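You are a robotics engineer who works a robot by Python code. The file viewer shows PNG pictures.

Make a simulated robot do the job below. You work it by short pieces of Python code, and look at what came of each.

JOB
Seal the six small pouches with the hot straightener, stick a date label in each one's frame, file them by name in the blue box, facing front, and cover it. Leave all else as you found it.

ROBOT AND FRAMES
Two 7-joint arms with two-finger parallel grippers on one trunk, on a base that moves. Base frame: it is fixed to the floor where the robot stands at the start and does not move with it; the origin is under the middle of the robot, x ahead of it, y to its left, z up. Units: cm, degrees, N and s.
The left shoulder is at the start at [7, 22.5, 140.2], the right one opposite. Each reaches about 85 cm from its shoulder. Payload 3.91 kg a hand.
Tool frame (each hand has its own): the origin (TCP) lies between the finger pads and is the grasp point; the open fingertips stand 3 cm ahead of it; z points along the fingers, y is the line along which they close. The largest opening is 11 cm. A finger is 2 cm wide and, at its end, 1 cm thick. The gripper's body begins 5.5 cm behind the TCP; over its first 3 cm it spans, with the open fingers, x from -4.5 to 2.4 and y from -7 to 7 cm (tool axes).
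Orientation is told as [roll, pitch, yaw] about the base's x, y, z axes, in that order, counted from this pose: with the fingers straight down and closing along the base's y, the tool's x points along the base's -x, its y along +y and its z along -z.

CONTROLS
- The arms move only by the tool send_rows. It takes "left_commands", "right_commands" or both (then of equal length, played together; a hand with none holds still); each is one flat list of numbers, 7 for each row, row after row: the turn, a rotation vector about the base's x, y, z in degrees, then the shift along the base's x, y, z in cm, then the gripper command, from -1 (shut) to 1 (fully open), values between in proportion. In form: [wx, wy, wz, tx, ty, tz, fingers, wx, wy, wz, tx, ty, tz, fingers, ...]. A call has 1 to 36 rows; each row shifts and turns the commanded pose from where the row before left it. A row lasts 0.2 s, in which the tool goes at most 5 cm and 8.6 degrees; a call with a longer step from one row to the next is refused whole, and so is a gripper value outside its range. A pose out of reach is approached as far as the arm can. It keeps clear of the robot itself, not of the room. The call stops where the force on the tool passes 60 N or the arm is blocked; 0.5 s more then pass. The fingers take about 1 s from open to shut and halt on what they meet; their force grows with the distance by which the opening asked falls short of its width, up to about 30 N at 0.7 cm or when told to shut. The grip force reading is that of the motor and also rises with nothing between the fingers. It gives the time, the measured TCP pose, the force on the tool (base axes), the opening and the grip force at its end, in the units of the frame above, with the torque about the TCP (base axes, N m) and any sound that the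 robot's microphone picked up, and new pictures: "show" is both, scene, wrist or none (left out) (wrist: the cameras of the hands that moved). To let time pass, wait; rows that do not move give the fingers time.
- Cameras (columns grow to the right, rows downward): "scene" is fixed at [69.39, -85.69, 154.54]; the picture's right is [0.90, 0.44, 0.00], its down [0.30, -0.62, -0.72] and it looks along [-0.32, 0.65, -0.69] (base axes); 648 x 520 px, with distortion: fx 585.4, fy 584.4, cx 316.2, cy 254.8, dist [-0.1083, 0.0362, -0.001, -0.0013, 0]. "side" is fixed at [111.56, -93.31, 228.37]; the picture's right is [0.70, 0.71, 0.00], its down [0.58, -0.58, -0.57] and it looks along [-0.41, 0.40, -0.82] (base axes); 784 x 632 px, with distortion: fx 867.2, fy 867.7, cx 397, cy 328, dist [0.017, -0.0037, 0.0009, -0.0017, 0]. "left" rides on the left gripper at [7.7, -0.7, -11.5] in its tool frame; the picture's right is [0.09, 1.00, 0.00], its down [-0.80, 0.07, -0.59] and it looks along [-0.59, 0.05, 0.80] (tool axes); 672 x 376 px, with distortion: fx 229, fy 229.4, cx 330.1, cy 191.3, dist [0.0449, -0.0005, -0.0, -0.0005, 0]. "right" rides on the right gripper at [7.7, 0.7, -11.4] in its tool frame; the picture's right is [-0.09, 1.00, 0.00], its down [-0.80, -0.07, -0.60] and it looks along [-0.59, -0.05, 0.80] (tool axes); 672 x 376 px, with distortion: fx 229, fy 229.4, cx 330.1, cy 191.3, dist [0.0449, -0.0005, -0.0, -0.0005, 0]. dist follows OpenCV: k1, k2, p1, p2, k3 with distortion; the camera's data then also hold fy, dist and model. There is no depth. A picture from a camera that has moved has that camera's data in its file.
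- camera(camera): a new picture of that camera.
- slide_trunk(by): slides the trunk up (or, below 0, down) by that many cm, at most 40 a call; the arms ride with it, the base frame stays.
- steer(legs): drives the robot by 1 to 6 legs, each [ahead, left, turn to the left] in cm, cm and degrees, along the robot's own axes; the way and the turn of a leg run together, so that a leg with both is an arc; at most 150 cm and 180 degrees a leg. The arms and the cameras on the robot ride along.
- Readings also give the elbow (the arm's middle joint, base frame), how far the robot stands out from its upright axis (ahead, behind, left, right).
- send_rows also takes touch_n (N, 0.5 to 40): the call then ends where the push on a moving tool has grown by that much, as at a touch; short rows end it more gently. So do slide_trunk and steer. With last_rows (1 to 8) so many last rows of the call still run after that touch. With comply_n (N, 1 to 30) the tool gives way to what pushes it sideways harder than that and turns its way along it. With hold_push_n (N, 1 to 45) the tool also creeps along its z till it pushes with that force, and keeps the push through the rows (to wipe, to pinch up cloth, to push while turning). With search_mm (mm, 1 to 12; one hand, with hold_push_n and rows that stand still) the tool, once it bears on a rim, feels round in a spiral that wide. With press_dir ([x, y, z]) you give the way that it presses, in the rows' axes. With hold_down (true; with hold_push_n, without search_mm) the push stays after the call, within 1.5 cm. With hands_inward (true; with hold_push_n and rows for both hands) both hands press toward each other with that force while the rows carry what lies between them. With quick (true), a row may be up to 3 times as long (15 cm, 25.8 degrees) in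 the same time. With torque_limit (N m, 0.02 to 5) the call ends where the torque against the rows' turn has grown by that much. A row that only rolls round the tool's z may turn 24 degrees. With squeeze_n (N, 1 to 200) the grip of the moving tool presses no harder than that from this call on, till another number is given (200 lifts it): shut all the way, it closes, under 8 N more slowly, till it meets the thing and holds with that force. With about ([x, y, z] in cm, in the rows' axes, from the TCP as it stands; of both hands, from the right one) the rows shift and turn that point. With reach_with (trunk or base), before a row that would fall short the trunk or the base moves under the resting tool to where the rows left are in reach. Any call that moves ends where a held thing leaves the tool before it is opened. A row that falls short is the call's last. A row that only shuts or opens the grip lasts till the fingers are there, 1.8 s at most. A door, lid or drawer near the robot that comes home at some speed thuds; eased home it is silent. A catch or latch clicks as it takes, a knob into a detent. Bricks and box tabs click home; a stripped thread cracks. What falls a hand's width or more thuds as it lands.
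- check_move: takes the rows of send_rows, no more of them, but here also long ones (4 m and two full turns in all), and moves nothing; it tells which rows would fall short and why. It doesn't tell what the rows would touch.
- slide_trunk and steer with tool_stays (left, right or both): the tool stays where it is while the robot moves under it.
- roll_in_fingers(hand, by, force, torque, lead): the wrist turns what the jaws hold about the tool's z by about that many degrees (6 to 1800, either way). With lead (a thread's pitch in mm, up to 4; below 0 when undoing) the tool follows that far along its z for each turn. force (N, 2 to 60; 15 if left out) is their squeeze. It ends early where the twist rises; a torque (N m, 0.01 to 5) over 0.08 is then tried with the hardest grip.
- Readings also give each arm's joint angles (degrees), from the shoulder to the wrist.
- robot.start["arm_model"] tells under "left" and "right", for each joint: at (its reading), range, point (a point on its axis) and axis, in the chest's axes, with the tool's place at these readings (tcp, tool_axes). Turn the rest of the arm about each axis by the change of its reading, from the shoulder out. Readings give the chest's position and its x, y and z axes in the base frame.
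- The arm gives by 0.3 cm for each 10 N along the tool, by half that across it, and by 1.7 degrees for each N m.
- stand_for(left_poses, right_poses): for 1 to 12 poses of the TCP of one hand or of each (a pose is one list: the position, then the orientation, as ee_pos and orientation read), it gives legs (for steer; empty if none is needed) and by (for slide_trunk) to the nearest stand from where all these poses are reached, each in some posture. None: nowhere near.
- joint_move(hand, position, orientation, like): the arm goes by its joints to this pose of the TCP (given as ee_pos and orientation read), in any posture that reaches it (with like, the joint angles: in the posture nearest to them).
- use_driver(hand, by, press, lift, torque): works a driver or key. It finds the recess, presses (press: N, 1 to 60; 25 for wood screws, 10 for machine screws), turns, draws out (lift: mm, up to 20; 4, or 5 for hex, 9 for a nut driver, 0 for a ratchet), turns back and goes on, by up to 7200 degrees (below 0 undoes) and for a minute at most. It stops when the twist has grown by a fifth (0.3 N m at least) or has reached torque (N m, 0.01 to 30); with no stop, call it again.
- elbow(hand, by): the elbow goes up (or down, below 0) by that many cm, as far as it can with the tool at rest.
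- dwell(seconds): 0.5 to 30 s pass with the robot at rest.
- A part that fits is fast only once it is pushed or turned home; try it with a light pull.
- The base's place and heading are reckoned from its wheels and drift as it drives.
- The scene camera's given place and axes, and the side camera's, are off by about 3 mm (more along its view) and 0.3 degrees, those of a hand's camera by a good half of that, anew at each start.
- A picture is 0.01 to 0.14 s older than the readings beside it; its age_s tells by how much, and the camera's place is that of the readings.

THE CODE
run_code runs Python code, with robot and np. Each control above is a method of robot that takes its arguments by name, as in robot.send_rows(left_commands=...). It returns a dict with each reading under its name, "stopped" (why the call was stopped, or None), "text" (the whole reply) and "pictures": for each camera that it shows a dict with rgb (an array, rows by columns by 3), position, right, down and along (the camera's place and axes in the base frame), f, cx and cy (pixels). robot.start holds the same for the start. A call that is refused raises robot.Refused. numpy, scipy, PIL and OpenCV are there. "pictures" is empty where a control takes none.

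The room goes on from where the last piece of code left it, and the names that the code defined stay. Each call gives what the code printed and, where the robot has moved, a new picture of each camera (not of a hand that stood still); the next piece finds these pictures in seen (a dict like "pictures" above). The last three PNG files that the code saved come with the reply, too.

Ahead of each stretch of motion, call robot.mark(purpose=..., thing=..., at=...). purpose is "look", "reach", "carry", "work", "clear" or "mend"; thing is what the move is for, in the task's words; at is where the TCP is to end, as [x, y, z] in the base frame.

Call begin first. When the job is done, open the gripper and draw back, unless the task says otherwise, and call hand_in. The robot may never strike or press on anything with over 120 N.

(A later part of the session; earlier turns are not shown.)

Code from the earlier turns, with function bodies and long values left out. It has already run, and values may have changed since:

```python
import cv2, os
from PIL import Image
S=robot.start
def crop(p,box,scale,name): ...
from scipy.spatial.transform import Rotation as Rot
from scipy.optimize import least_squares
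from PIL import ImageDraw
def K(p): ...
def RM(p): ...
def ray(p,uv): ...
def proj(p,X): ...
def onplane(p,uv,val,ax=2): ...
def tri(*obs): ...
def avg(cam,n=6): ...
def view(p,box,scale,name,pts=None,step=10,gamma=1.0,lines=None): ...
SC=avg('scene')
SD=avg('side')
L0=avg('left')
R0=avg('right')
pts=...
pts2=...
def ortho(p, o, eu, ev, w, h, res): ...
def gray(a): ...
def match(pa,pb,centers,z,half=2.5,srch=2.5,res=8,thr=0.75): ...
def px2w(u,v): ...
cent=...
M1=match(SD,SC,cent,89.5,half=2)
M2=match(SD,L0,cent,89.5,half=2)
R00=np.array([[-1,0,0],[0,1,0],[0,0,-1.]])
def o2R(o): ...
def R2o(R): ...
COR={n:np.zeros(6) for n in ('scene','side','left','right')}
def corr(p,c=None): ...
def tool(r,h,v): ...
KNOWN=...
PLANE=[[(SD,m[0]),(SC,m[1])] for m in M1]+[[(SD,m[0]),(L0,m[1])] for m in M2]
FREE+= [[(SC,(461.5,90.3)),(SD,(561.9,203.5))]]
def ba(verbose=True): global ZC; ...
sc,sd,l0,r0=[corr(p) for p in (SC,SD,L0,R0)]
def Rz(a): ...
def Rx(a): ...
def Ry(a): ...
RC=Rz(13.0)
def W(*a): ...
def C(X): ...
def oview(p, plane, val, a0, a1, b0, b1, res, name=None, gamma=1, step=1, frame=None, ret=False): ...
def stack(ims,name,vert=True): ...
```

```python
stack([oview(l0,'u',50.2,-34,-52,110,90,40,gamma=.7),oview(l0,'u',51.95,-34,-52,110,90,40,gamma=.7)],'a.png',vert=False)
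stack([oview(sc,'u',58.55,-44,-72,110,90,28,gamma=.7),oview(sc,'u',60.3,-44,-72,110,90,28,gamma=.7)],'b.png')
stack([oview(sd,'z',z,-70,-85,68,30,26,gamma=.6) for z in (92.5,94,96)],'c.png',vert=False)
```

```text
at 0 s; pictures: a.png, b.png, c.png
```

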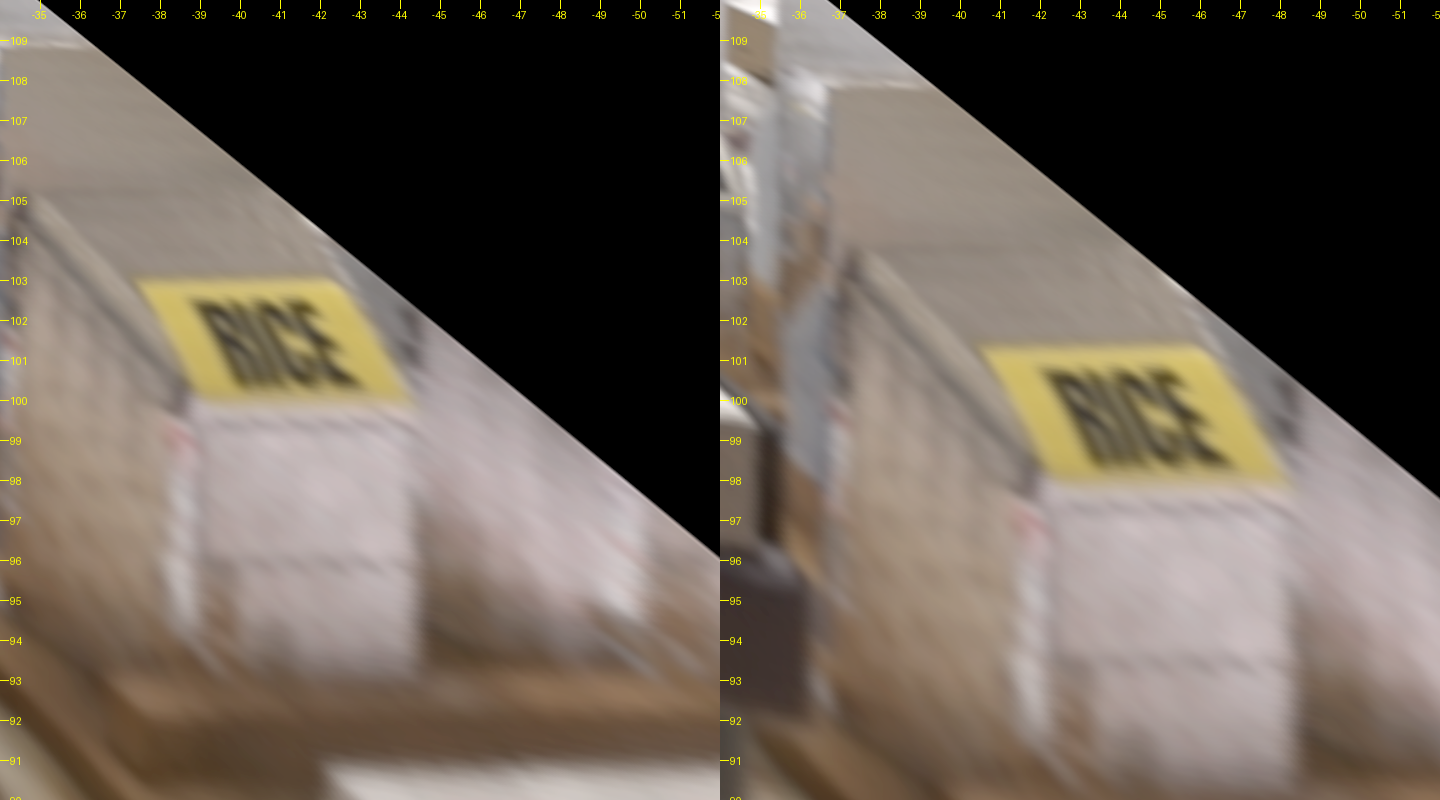

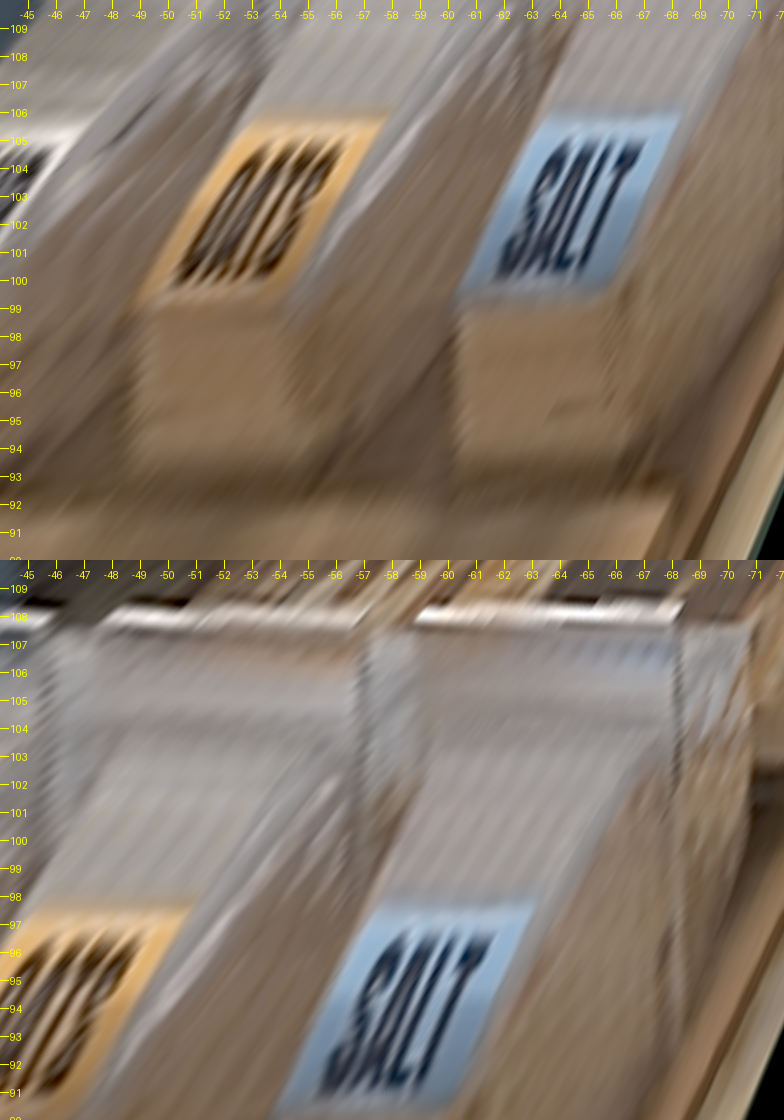

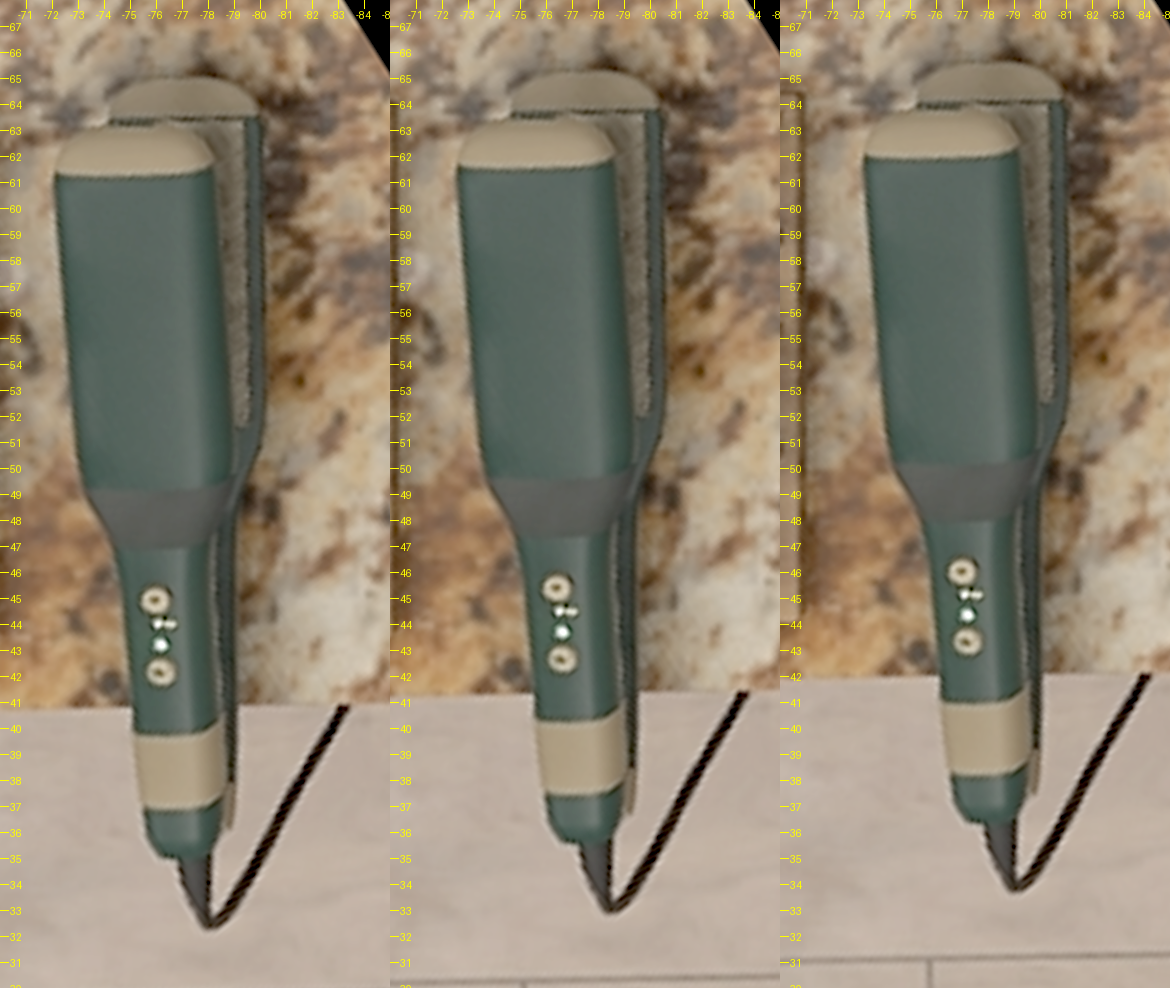

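```python
AM=S['arm_model']
def rod(a,t):
    Kx=np.array([[0,-a[2],a[1]],[a[2],0,-a[0]],[-a[1],a[0],0]]);return np.eye(3)+np.sin(t)*Kx+(1-np.cos(t))*Kx@Kx
MD={h:dict(at=np.array(m['at']),rng=np.array(m['range']),pt=np.array(m['point']),ax=np.array([np.array(a)/np.linalg.norm(a) for a in m['axis']]),tcp=np.array(m['tcp']),R=np.array(m['tool_axes']).T) for h,m in AM.items()}
def fk(h,q,full=False):
    m=MD[h];R=np.eye(3);t=np.zeros(3);P=[];A=[]
    for i in range(7):
        P.append(R@m['pt'][i]+t);A.append(R@m['ax'][i])
        Ri=rod(m['ax'][i],np.radians(q[i]-m['at'][i]));t=t+R@(m['pt'][i]-Ri@m['pt'][i]);R=R@Ri
    p=R@m['tcp']+t
    return (p,R@m['R'],np.array(P),np.array(A)) if full else (p,R@m['R'])
def ik1(h,p,R,q0,it=80,w=0.15):
    m=MD[h];q=np.array(q0,float);mid=m['rng'].mean(1);hw=(m['rng'][:,1]-m['rng'][:,0])/2
    for k in range(it):
        pp,RR,P,A=fk(h,q,True)
        e=np.r_[p-pp,20*Rot.from_matrix(R@RR.T).as_rotvec()]
        J=np.r_[np.cross(A,pp-P).T,20*A.T]
        Ji=J.T@np.linalg.inv(J@J.T+1.0*np.eye(6))
        n=np.linalg.norm(e); 
        dq=Ji@(e*min(1,12/max(n,1e-9)))
        if k<it-10: dq+=(np.eye(7)-np.linalg.pinv(J)@J)@(-w*((q-mid)/hw)**5)
        q=np.clip(q+np.degrees(dq),m['rng'][:,0],m['rng'][:,1])
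    pp,RR=fk(h,q); return q,np.linalg.norm(np.r_[p-pp,20*Rot.from_matrix(R@RR.T).as_rotvec()])
rng=np.random.default_rng(0)
def margin(h,q): return min((q-MD[h]['rng'][:,0]).min(),(MD[h]['rng'][:,1]-q).min())
def ik(h,pc,Rc,stand,n=6,q0=None):
    # pc,Rc in the counter frame; stand=(u,v,heading rel. counter,chest z)
    B=Rz(stand[2]);p=B.T@(np.array(pc,float)-[stand[0]+.6,stand[1],stand[3]]);R=B.T@Rc
    if q0 is not None: return ik1(h,p,R,q0,40)
    sols=[]
    for i in range(n):
        q=np.array([20,40,0,80,0,0,0.])+rng.normal(size=7)*[30,30,50,20,30,50,90]
        q=np.clip(q,MD[h]['rng'][:,0],MD[h]['rng'][:,1])
        q,e=ik1(h,p,R,q,50); sols.append((e>0.3,-margin(h,q) if e<=.3 else e,q,e))
    sols.sort(key=lambda s:s[:2]); return sols[0][2],sols[0][3]
def TR(z,x):
    z=np.array(z,float);z/=np.linalg.norm(z);x=np.array(x,float);x=x-z*(x@z);x/=np.linalg.norm(x);return np.array([x,np.cross(z,x),z]).T
t=np.radians(12)
import time
t0=time.time()
for st in [(5,-50,0,140),(8,-62,0,135),(8,-62,0,125),(8,-70,15,130)]:
    print(st)
    for nm,h,p,R in [('pick camup','right',(38,-77.4,92),TR((1,0,-.2),(0,0,1))),('pick camdown','right',(38,-77.4,92),TR((1,0,-.2),(0,0,-1))),
       ('seal salt cam-robot','right',(60.3,-83,112),TR((0,np.cos(t),-np.sin(t)),(-1,0,0))),('seal salt cam-far','right',(60.3,-83,112),TR((0,np.cos(t),-np.sin(t)),(1,0,0))),
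       ('seal rice','right',(52,-61,112),TR((0,np.cos(t),-np.sin(t)),(-1,0,0))),
       ('sq salt','left',(60.3,-63,109),TR((0,0,-1),(0,1,0))),('sq salt2','left',(60.3,-63,109),TR((0,0,-1),(0,-1,0))),('sq rice','left',(52,-41,109),TR((0,0,-1),(0,1,0)))]:
        q,e=ik(h,p,R,st,4); print('  ',nm,q.round(),round(e,1),round(margin(h,q)))
print(time.time()-t0)
```

```text
(5, -50, 0, 140)
   pick camup [ -39.   36.  -30.   98.   45.   17. -147.] 0.0 25
   pick camdown [-35.  41. -39.  97.  53.  13.  37.] 0.0 31
   seal salt cam-robot [  77.   50. -109.   44.  -39.   93.  113.] 0.0 22
   seal salt cam-far [  75.   54. -108.   49.  -22.   90.  -51.] 0.0 25
   seal rice [ 30.  51. -40.  91. -57.  40. 116.] 0.0 27
   sq salt [  44.  -23.  -27.   52.    5. -103.  -57.] 4.9 0
   sq salt2 [  44.  -23.  -28.   52.   11. -103.  118.] 5.0 0
   sq rice [ 101.   24. -114.   98.  -70.    8.   73.] 0.0 14
(8, -62, 0, 135)
   pick camup [ -31.   35.  -57.  108.   65.    8. -160.] 0.0 12
   pick camdown [-36.  31. -49. 109.  58.  12.  17.] 0.0 26
   seal salt cam-robot [ 56.  59. -64.  76. -57.  60. 115.] 0.0 27
   seal salt cam-far [ 63.  62. -76.  79. -44.  64. -56.] 0.0 40
   seal rice [ 29.  42. -40. 106. -50.  22. 130.] 0.0 34
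   sq salt [ 106.    2. -115.   74.  -71.   23.   72.] 0.0 13
   sq salt2 [ 108.    2. -117.   75.  -69.   24. -106.] 0.0 15
   sq rice [ 112.   47. -117.  113.  -75.   10.   63.] 0.0 9
(8, -62, 0, 125)
   pick camup [ -32.   44.  -62.  130.   70.    3. -172.] 0.3 0
   pick camdown [-40.  40. -53. 130.  62.   5.   5.] 0.0 14
   seal salt cam-robot [ 70.  67. -71.  87. -46.  63. 135.] 0.0 37
   seal salt cam-far [ 65.  66. -63.  86. -54.  61. -50.] 0.0 30
   seal rice [ 35.  40. -31. 113. -57.  19. 143.] 0.0 27
   sq salt [  44.  -17.  -23.   86.    6. -115.  -66.] 8.8 0
   sq salt2 [  44.  -17.  -23.   86.    6. -115.  114.] 8.7 0
   sq rice [-37. 142.  42. 115. -64.  32.  68.] 0.0 5
(8, -70, 15, 130)
   pick camup [ -39.   23.  -56.  115.   74.   13. -172.] 0.1 0
   pick camdown [-48.  17. -46. 117.  63.  18.   4.] 0.0 18
   seal salt cam-robot [  2.  68.  -0. 101. -55.  47. 129.] 0.0 29
   seal salt cam-far [ 19.  87. -36. 104. -17.  55. -31.] 0.0 40
   seal rice [ 12.  35. -14. 119. -58.   6. 136.] 0.0 25
   sq salt [ 113.   -9. -118.   65.  -71.   34.   59.] 0.0 13
   sq salt2 [ 116.  -10. -121.   67.  -67.   37. -118.] 0.0 13
   sq rice [ 119.   33. -120.   98.  -74.   22.   47.] 0.0 10
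5.513215780258179
at 0 s; pictures: none, as the robot has not moved
```

```python
from scipy.spatial.transform import Slerp
from scipy.interpolate import PchipInterpolator
ST=dict(S)
GR={'left':1.0,'right':1.0}
OFF=[np.eye(3),np.zeros(3)]   # true (start) frame = OFF[0] @ odometry + OFF[1]
def upd(r):
    for k,v in r.items():
        if k not in('pictures','text'): ST[k]=v
    return r
def pose(h,r=None):
    r=ST if r is None else r
    return RC.T@(OFF[0]@np.array(r[h+'_ee_pos'])+OFF[1]),RC.T@OFF[0]@o2R(r[h+'_orientation'])
def toB(p,R=None):
    pb=OFF[0].T@(RC@np.array(p,float)-OFF[1])
    return pb if R is None else (pb,OFF[0].T@RC@R)
def gcmd(w): return float(np.clip(w/5.5-1,-1,1))
def dense(p0,R0,g0,wps,sm=0.06):
    P=[np.array(p0,float)];Rs=[R0];G=[g0]
    for w in wps:
        P.append(np.array(w[0],float) if w[0] is not None else P[-1]);Rs.append(w[1] if len(w)>1 and w[1] is not None else Rs[-1]);G.append(w[2] if len(w)>2 and w[2] is not None else G[-1])
    L=[0]
    for i in range(1,len(P)): L.append(L[-1]+max(np.linalg.norm(P[i]-P[i-1]),np.degrees(Rot.from_matrix(Rs[i]@Rs[i-1].T).magnitude())*5/8.6,1e-3))
    L=np.array(L);s=np.linspace(0,L[-1],400)
    PP=PchipInterpolator(L,np.array(P))(s) if len(P)>2 else np.array(P[0])+np.outer(s/L[-1],P[1]-P[0])
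    RR=Slerp(L,Rot.from_matrix(Rs))(np.clip(s,0,L[-1]));GG=np.interp(s,L,G)
    d=np.maximum(np.linalg.norm(np.diff(PP,axis=0),axis=1),np.degrees((RR[1:]*RR[:-1].inv()).magnitude())*5/8.6)+1e-6
    return np.r_[0,np.cumsum(d)],PP,RR,GG
def prof(n):
    k=min(3,max(1,(n+1)//3));v=np.array([min(1,(i+1)/(k+.5),(n-i)/(k+.5)) for i in range(n)]);return np.r_[0,np.cumsum(v)]/v.sum()
def plan(paths,v=4.2,n=None,start=None):
    D={h:dense(*((start[h] if start and h in start else pose(h))),GR[h],w) for h,w in paths.items()}
    if n is None:
        n=1
        while max(D[h][0][-1] for h in D)*np.diff(prof(n)).max()>v: n+=1
    out={};tr={}
    for h,(s,PP,RR,GG) in D.items():
        ss=np.clip(prof(n)*s[-1],0,s[-1])
        P=np.array([np.interp(ss,s,PP[:,i]) for i in range(3)]).T;R=Slerp(s,RR)(ss);G=np.interp(ss,s,GG)
        B=OFF[0].T@RC
        w=np.degrees((R[1:]*R[:-1].inv()).as_rotvec())@B.T;t=np.diff(P,axis=0)@B.T
        out[h]=np.c_[w,t,np.clip(G[1:],-1,1)];tr[h]=(P,R.as_matrix())
    return out,tr
def chk(paths,v=4.2,**k):
    o,_=plan(paths,v,**k)
    st=int(np.ceil(len(next(iter(o.values())))/36))
    r=robot.check_move(**{h+'_commands':[float(x) for x in a.ravel()] for h,a in o.items()});print(len(next(iter(o.values()))),'rows:',r['text']);return r
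def rep(r,hs=('left','right')):
    for h in hs:
        p,R=pose(h)
        print(h,'p',p,'z',R[:,2],'x',R[:,0],'w',ST[h+'_grip_width'],'gf',ST[h+'_gripper_force'],'F',RC.T@np.array(ST[h+'_ft_force']),'M',RC.T@np.array(ST[h+'_moment']),'q',np.array(ST[h+'_joint angles']).round())
    ex=[l for l in r['text'].split('\n') if not l.startswith(('left_','right_','chest','trunk','stands','robot x'))]
    print(' | '.join(ex),'| stopped:',r['stopped'])
def rows(o,quiet=False,**kw):
    n=len(next(iter(o.values())))
    for i in range(0,n,36):
        r=upd(robot.send_rows(**{h+'_commands':[float(x) for x in a[i:i+36].ravel()] for h,a in o.items()},**kw))
        if r['stopped']: break
    for h,a in o.items(): GR[h]=float(a[-1,6])
    if not quiet or r['stopped']: rep(r,list(o))
    return r
def go(v=4.2,n=None,hold=0,quiet=False,kw={},**paths):
    o,_=plan(paths,v,n)
    if hold: o={h:np.r_[a,np.tile(np.r_[np.zeros(6),a[-1,6]],(hold,1))] for h,a in o.items()}
    return rows(o,quiet,**kw)
def grip(h,g,n=1,**kw): return rows({h:np.tile([0,0,0,0,0,0,g],(n,1)).astype(float)},**kw)
def mark(purpose,thing,p): robot.mark(purpose=purpose,thing=thing,at=[float(x) for x in toB(p)])
def fixcam(p,name):
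    p=dict(p);p['name']=name
    if name in('left','right'):
        p['odo']=dict(p)
        p['position']=OFF[0]@np.array(p['position'])+OFF[1]
        for k in('right','down','along'): p[k]=OFF[0]@np.array(p[k])
    return corr(p)
def pic(name,n=4): return fixcam(avg(name,n),name)
def dirv(yaw,down): return np.array([np.cos(np.radians(yaw))*np.cos(np.radians(down)),np.sin(np.radians(yaw))*np.cos(np.radians(down)),-np.sin(np.radians(down))])
STAND=(2,-62,0)
rb=np.array([*S['robot x, y, heading'][:2],0])
def pre(p,R): # pose wanted at the new stand -> pose now
    M=RC.T@Rz(-STAND[2]); return RC.T@rb+M@(np.array(p,float)-[STAND[0],STAND[1],0]),M@R
RRr=TR(dirv(25,45),(0,0,-1)); RLr=TR(dirv(-50,45),(0,0,1))
pr=pre((31,-89,104),RRr);pl=pre((42,-52,121),RLr)
print(pose('left'),pose('right'),pr,pl)
chk({'left':[pl],'right':[pr]})
for nm,h,p,R in [('ready','right',(31,-89,104),RRr),('ready','left',(42,-52,121),RLr),('pick','right',(38,-77.4,92.5),TR(dirv(0,15),(0,0,-1))),
  ('seal salt','right',(60.3,-83,112),TR(dirv(75,12),(1,0,0))),('seal rice','right',(52,-61,112),TR(dirv(75,12),(1,0,0))),
  ('sq salt','left',(60.3,-63,109),TR(dirv(-90,50),(0,0,1))),('sq rice','left',(52,-41,109),TR(dirv(-90,50),(0,0,1))),('sq flour','left',(60.3,-41,109),TR(dirv(-90,50),(0,0,1)))]:
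    q,e=ik(h,p,R,STAND+(140,),5); print('  ',nm,q.round(),round(e,1),round(margin(h,q)))
```

```text
(array([ 42.72, -11.63, 105.88]), array([[-0.97,  0.22,  0.  ],
       [ 0.22,  0.97,  0.  ],
       [ 0.  ,  0.  , -1.  ]])) (array([ 25.64, -48.4 , 109.9 ]), array([[-0.97,  0.23, -0.  ],
       [ 0.23,  0.97,  0.  ],
       [ 0.  ,  0.  , -1.  ]])) (array([ 21.93, -32.88, 104.  ]), array([[-0.69, -0.21,  0.69],
       [-0.15,  0.98,  0.15],
       [-0.71,  0.  , -0.71]])) (array([ 40.97,   0.7 , 121.  ]), array([[ 0.32, -0.89,  0.32],
       [-0.63, -0.45, -0.63],
       [ 0.71,  0.  , -0.71]]))
22 rows: left hand would fall short: row 3, 4, 5, 6, 7, 8, 9, 10, 11, 12, 13, 14, 15, 16, 17, 18, 19, 20, 21 (row 3: the arm would meet the robot's body; short by 0.8 cm and 6.0 degrees; another posture of the arm reaches the last pose; with reach_with the robot looks for a place from which the rows are in reach)
   ready [-51.   3.  38. 138. -63. -22.  26.] 0.0 6
   ready [ 42.  65. -38. 142. -64. -17. -81.] 0.0 2
   pick [-37.  16. -30. 101.  34.  11.  11.] 0.0 29
   seal salt [ 55.  58. -75.  74. -22.  54. -45.] 0.0 61
   seal rice [ 29.  41. -48.  99. -33.  15. -53.] 0.0 45
   sq salt [  83.   23.  -98.   69.  -47.   25. -128.] 0.0 37
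   sq rice [  77.   61.  -91.   91.  -57.   28. -146.] 0.0 26
   sq flour [  90.   45. -110.   69.  -49.   42. -145.] 0.0 27
at 0 s; pictures: scene, side
```

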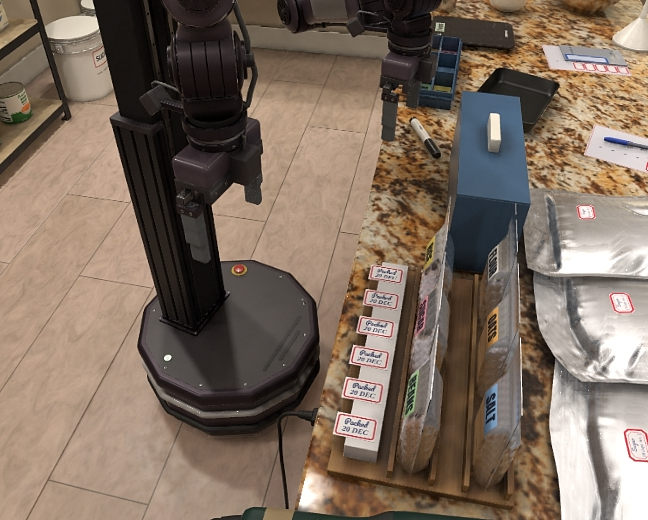

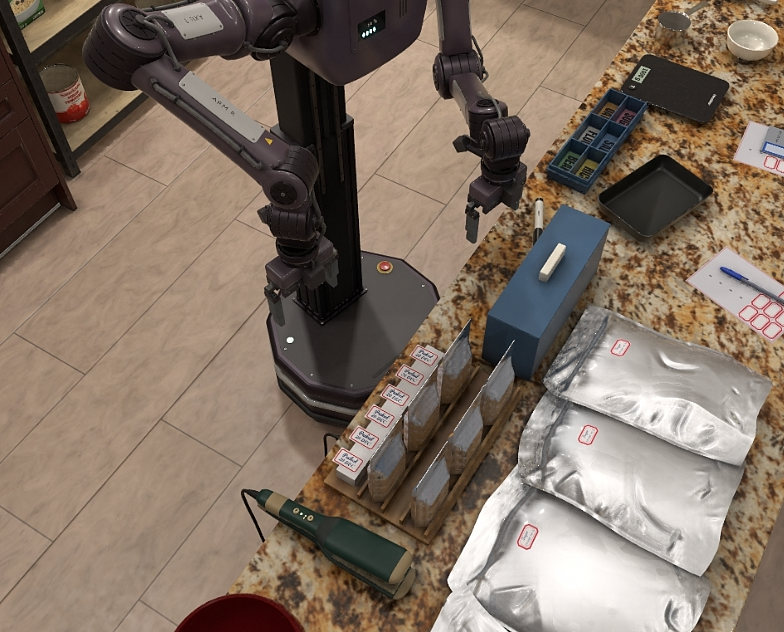

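```python
RLr=TR(dirv(-50,35),(0,0,1))
for pL in [(53,-50,118),(55,-52,118)]:
    pl=pre(pL,RLr)
    via=(pl[0]+[-4,-4,-2],TR(dirv(-15,45),(-.3,-1,0)))
    print(pl[0]);chk({'left':[pl]});chk({'left':[via,pl]})
    print(ik('left',pL,RLr,STAND+(140,),5))
RRr=TR(dirv(28,38),(0,0,-1))
pr=pre((32,-90,102),RRr);chk({'right':[pr]});print(ik('right',(32,-90,102),RRr,STAND+(140,),5))
```

```text
[ 52.14   0.18 118.  ]
22 rows: left hand would fall short: row 3, 4, 5, 6, 7, 8, 9, 10, 11, 12, 13, 14, 15, 16, 17, 18, 19, 20, 21 (row 3: the arm would meet the robot's body; short by 0.8 cm and 6.0 degrees; another posture of the arm reaches the last pose; with reach_with the robot looks for a place from which the rows are in reach)
26 rows: left hand would fall short: row 20, 24, 25 (row 20: the arm would meet the robot's body; short by 0.3 cm and 3.0 degrees; another posture of the arm reaches the last pose; with reach_with the robot looks for a place from which the rows are in reach)
(array([  25.62,   54.63,  -26.6 ,  119.94,  -52.51,  -14.41, -110.65]), np.float64(1.3237614540939591e-14))
[ 53.63  -2.22 118.  ]
22 rows: left hand would fall short: row 2, 3, 4, 5, 6, 7, 8, 9, 10, 11, 12, 13, 14, 15, 16, 17, 18, 19, 20, 21 (row 2: the arm would meet the robot's body; short by 0.5 cm and 4.0 degrees; another posture of the arm reaches the last pose; with reach_with the robot looks for a place from which the rows are in reach)
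26 rows: left hand would fall short: row 20, 22, 23, 24, 25 (row 20: the arm would meet the robot's body; short by 0.4 cm and 4.0 degrees; another posture of the arm reaches the last pose; with reach_with the robot looks for a place from which the rows are in reach)
(array([  49.95,   60.53,  -56.52,  116.9 ,  -39.8 ,  -11.36, -103.58]), np.float64(1.9963728908071428e-14))
11 rows: every row is in reach
(array([-48.5 ,   3.32,  38.15, 129.51, -61.24, -12.48,  16.76]), np.float64(2.040113732171012e-14))
at 0 s; pictures: scene, side
```

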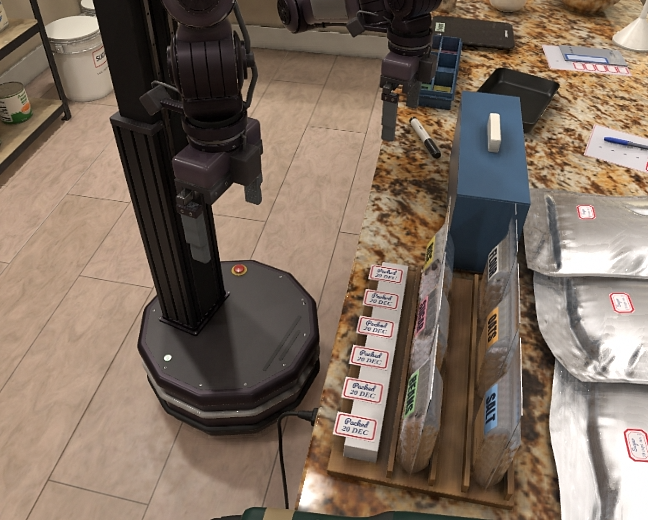

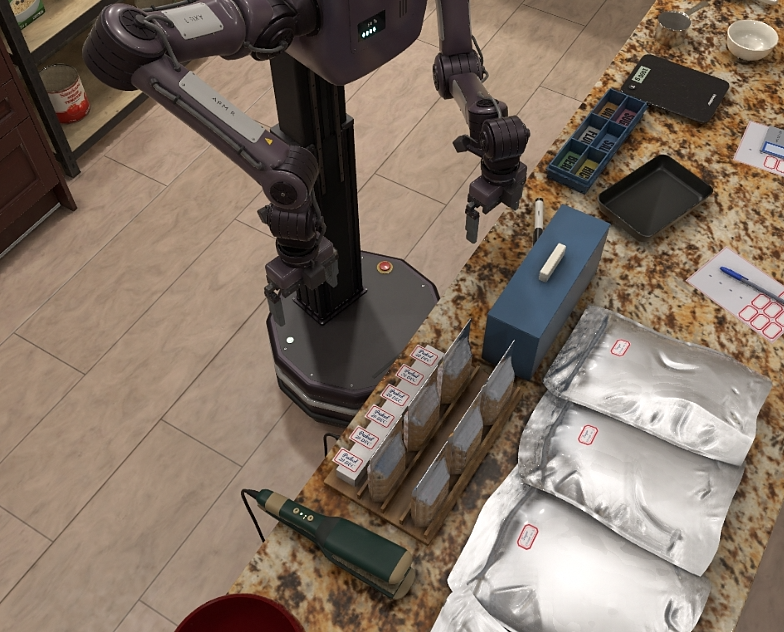

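```python
def jline(h,q0,q1,stand,n=9):
    for s in np.linspace(0,1,n):
        p,R,P,A=fk(h,np.array(q0)*(1-s)+np.array(q1)*s,True);B=Rz(stand[2]);o=np.array([stand[0]+.6,stand[1],stand[3]])
        print(round(s,2),'tcp',B@p+o,'z',(B@R)[:,2],'elbow',B@P[3]+o)
jline('left',S['left_joint angles'],[50,60,-56,117,-40,-11,-104],(0,0,-13,140.2))
for nm,pL,RL,via in [('a',(55,-50,118),TR(dirv(-45,30),(0,0,1)),((50,-2,116),TR(dirv(-20,35),(-.3,-1,0)))),
   ('b',(55,-48,118),TR(dirv(-50,35),(0,0,1)),((50,2,116),TR(dirv(-30,35),(-.3,-1,0.2)))),
   ('c',(58,-46,118),TR(dirv(-50,35),(0,0,1)),((52,2,116),TR(dirv(-20,40),(-.3,-1,0.2))))]:
    print(nm);chk({'left':[via,pre(pL,RL)]})
```

```text
0.0 tcp [ 42.93 -10.91 106.27] z [ 0. -0. -1.] elbow [ 20.25  13.89 112.06]
0.12 tcp [ 49.45  -9.97 107.94] z [ 0.32 -0.04 -0.95] elbow [ 23.34  17.58 112.47]
0.25 tcp [ 54.53  -9.59 110.83] z [ 0.56 -0.12 -0.82] elbow [ 26.18  21.35 113.62]
0.38 tcp [ 57.81  -9.6  114.04] z [ 0.7  -0.24 -0.67] elbow [ 28.61  25.13 115.43]
0.5 tcp [ 59.32  -9.66 116.79] z [ 0.75 -0.38 -0.54] elbow [ 30.5   28.88 117.82]
0.62 tcp [ 59.32  -9.32 118.6 ] z [ 0.72 -0.52 -0.47] elbow [ 31.72  32.52 120.66]
0.75 tcp [ 58.2   -8.16 119.33] z [ 0.63 -0.63 -0.45] elbow [ 32.21  36.   123.82]
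0.88 tcp [ 56.27  -5.91 119.22] z [ 0.51 -0.71 -0.49] elbow [ 31.9   39.26 127.14]
1.0 tcp [ 53.74  -2.53 118.7 ] z [ 0.36 -0.74 -0.56] elbow [ 30.79  42.22 130.47]
a
27 rows: left hand would fall short: row 18, 21, 22, 23, 24, 25, 26 (row 18: the arm would meet the robot's body; short by 0.2 cm and 3.0 degrees; another posture of the arm reaches the last pose; with reach_with the robot looks for a place from which the rows are in reach)
b
25 rows: left hand would fall short: row 9, 13, 14, 15, 20, 21, 22, 23, 24 (row 9: the arm would meet the robot's body; short by 1.3 cm and 7.0 degrees; another posture of the arm reaches the last pose; with reach_with the robot looks for a place from which the rows are in reach)
c
26 rows: left hand would fall short: row 18, 19, 20, 21, 22, 23, 24, 25 (row 18: the arm would meet the robot's body; short by 0.7 cm and 7.0 degrees; another posture of the arm reaches the last pose; with reach_with the robot looks for a place from which the rows are in reach)
at 0 s; pictures: scene, side
```

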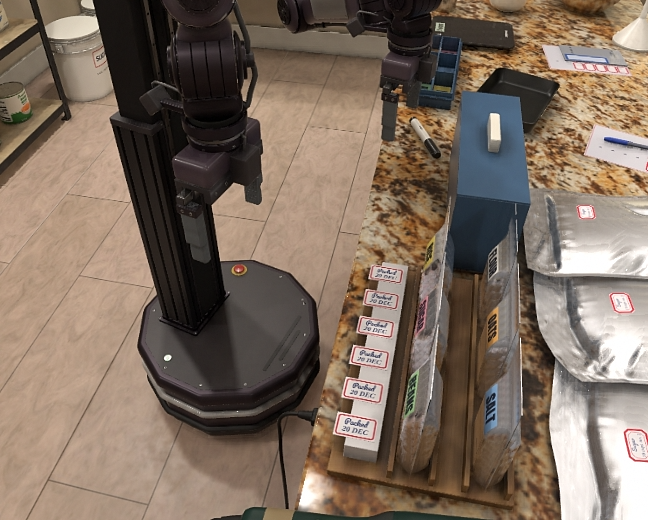

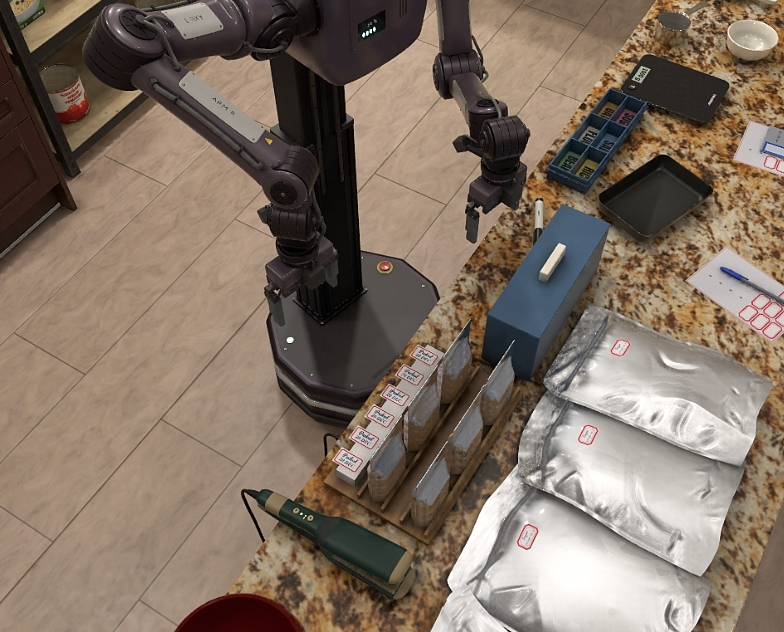

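```python
RLr=TR(dirv(-50,35),(0,0,1)); pl=pre((55,-50,119),RLr)
via=((47,-7,116),TR(dirv(-12,48),(-.5,-1,0)))
r=chk({'left':[via],'right':[pr]})
if 'every row' in r['text']:
    robot.mark(purpose='reach',thing='hot straightener',at=[float(x) for x in toB(pr[0])])
    go(left=[via],right=[pr])
    jline('left',ST['left_joint angles'],[50,60,-56,117,-40,-11,-104],(0,0,-13,140.2),6)
```

```text
15 rows: every row is in reach
left p [ 47.09  -6.81 116.06] z [ 0.66 -0.14 -0.74] x [-0.34 -0.93 -0.13] w 11.01 gf 0.0 F [-0.1   0.02  0.1 ] M [-0.01 -0.01 -0.02] q [ 35.  28. -66. 124.  34. -97. 115.]
right p [ 22.59 -33.84 102.08] z [ 0.76  0.2  -0.62] x [-0.59 -0.16 -0.79] w 10.99 gf 0.1 F [ 0.55  0.59 -0.4 ] M [ 0.    0.01 -0.04] q [ -6.  98. -75. 132.  38.  -7.  52.]
time: 4.0 | left joints allow a turn about the tool's z of: [130.0, -80.0] | right joints allow a turn about the tool's z of: [120.0, -220.0] | stopped: None
0.0 tcp [ 47.16  -6.38 116.36] z [ 0.66 -0.14 -0.74] elbow [ 31.03  29.02 118.32]
0.2 tcp [ 52.63  -6.94 119.6 ] z [ 0.81 -0.25 -0.52] elbow [ 31.88  31.92 120.47]
0.4 tcp [ 55.53  -7.85 121.7 ] z [ 0.83 -0.41 -0.38] elbow [ 32.29  34.73 122.82]
0.6 tcp [ 56.36  -8.01 121.91] z [ 0.73 -0.58 -0.35] elbow [ 32.26  37.4  125.32]
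0.8 tcp [ 55.66  -6.39 120.54] z [ 0.57 -0.7  -0.43] elbow [ 31.76  39.91 127.89]
1.0 tcp [ 53.74  -2.53 118.7 ] z [ 0.36 -0.74 -0.56] elbow [ 30.79  42.22 130.47]
at 4 s; pictures: scene, right, left, side
```

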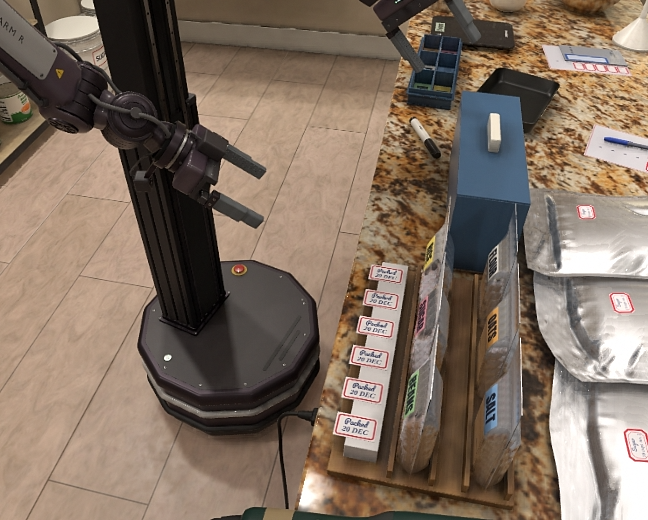

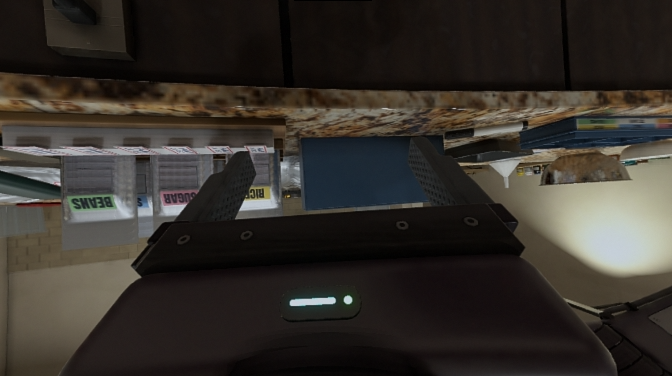

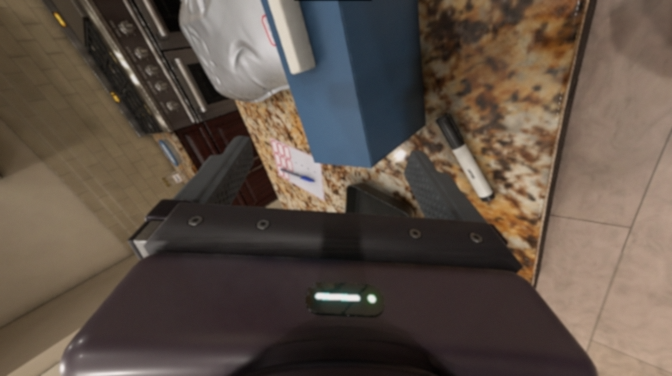

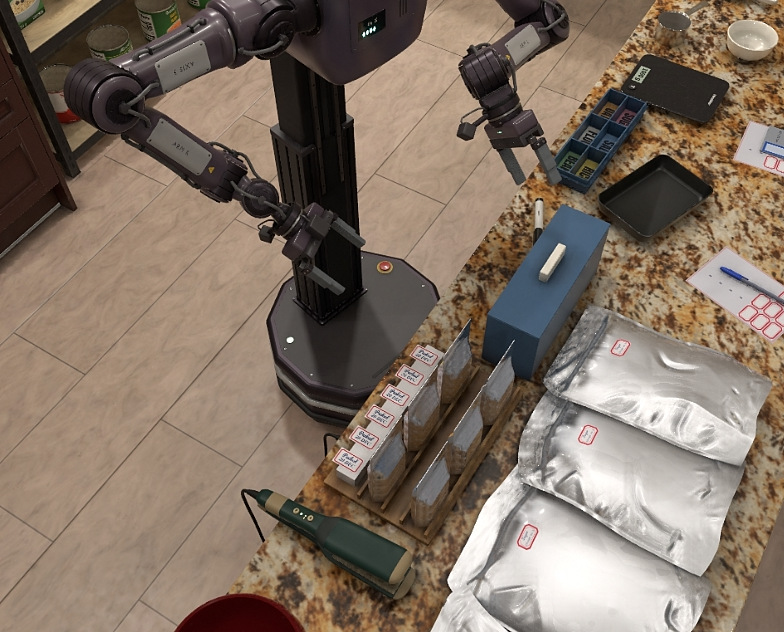

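```python
r1=pic('right',8);l1=pic('left',8);sc1=pic('scene',8);sd1=pic('side',8);ST1=dict(ST)
stack([oview(r1,'u',50.15,-34,-70,110,90,36,gamma=.6)],'a.png')
stack([oview(r1,'v',-75.5,30,68,104,88,30,gamma=.5),oview(r1,'u',41.5,52,12,100,88,28,gamma=.6)],'b.png')
view(sc1,(395,25,475,115),12,'c.png',gamma=.7,step=5)
```

```text
at 4 s; pictures: a.png, b.png, c.png
```

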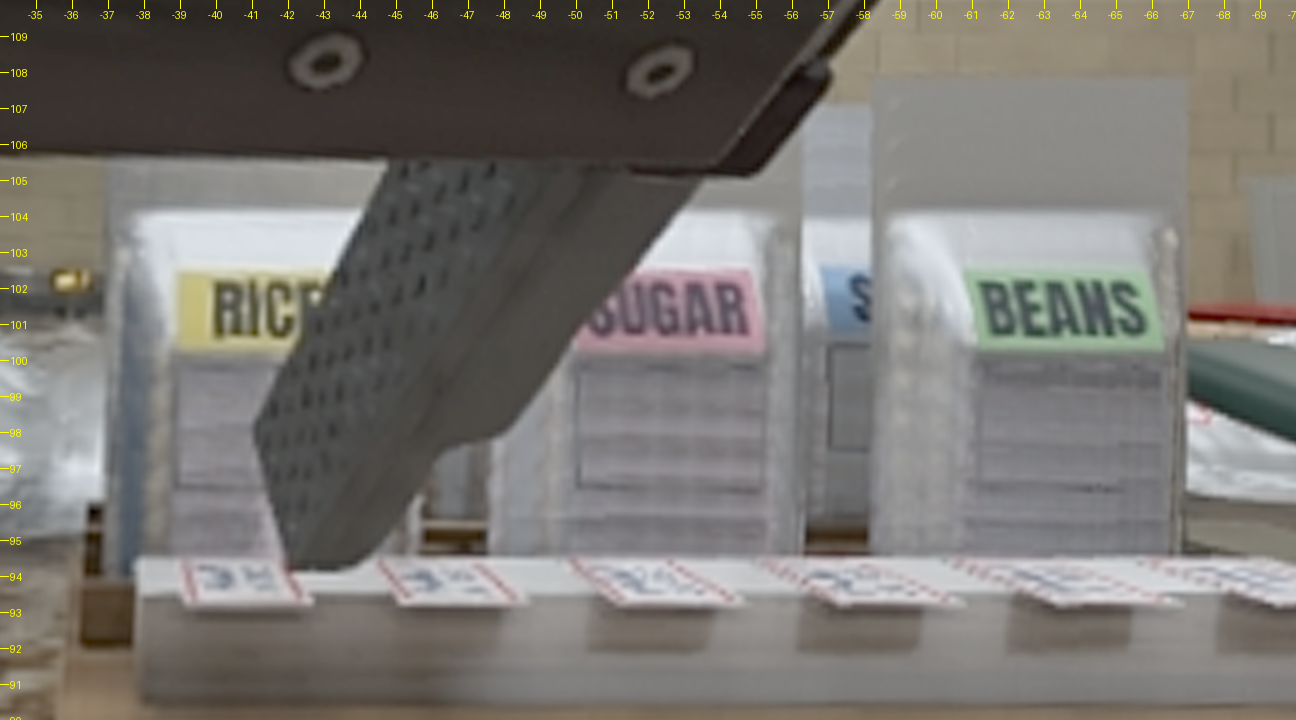

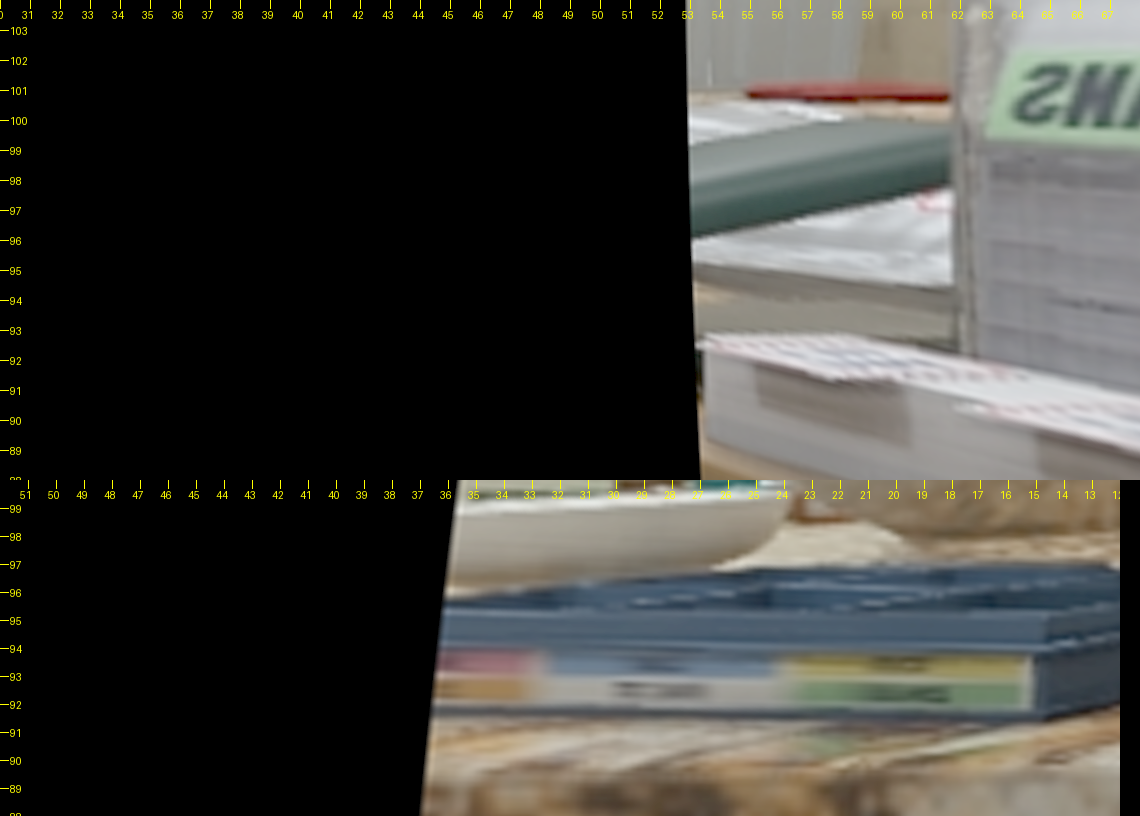

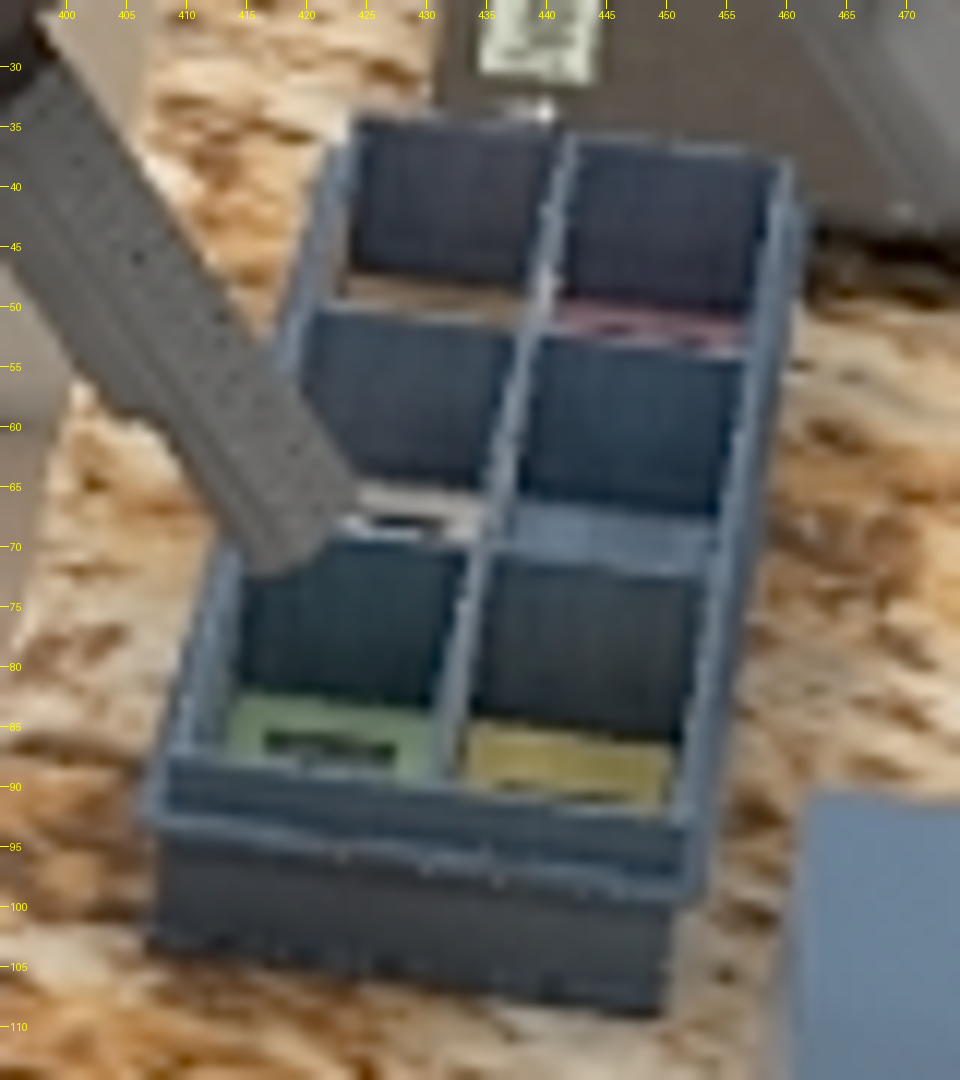

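```python
LV=[-39.9,-44.85,-49.85,-54.85,-59.8,-64.8]
kp=[W(42.65,v+s*1.5,94.75) for v in LV for s in(-1,1)]+[W(51.95,v,107.9) for v in(-58.85,-68.05)]+[W(44.15,-37.45,94.7),W(47.95,-37.45,94.7),W(53.02,-32.23,104.93),W(53.02,-32.23,ZC),W(52.49,-1.59,ZC),W(42.72,-69.16,91.7)]
view(r1,(0,110,160,260),8,'a.png',pts=kp,gamma=.55)
view(r1,(220,110,460,230),5.5,'b.png',pts=kp,gamma=.55)
view(l1,(240,0,540,220),4.5,'c.png',pts=kp+[W(52.49,-1.59,104.85),W(62.56,-1.7,105.0)],gamma=.7)
M3=match(SD,l1['raw'],[px2w(*a) for a in [(560,525),(600,510),(640,500),(500,545),(460,555),(370,560),(380,530),(520,520),(530,545),(580,530),(400,300),(400,250),(400,200)]],90.8,half=1.7,srch=1.5)
for m in M3: print(np.array(m[2]),np.array(m[3]),round(m[4],2))
```

```text
[44.38  0.  ] [ 0.12 -0.35] 0.91
[41.88  7.5 ] [ 0.16 -0.43] 0.97
[40.62 12.5 ] [ 0.17 -0.46] 0.98
[45.  5.] [ 0.15 -0.42] 0.94
[41.88  3.75] [ 0.13 -0.42] 0.96
[85. 20.] [ 0.4  -0.52] 0.9
at 4 s; pictures: a.png, b.png, c.png
```

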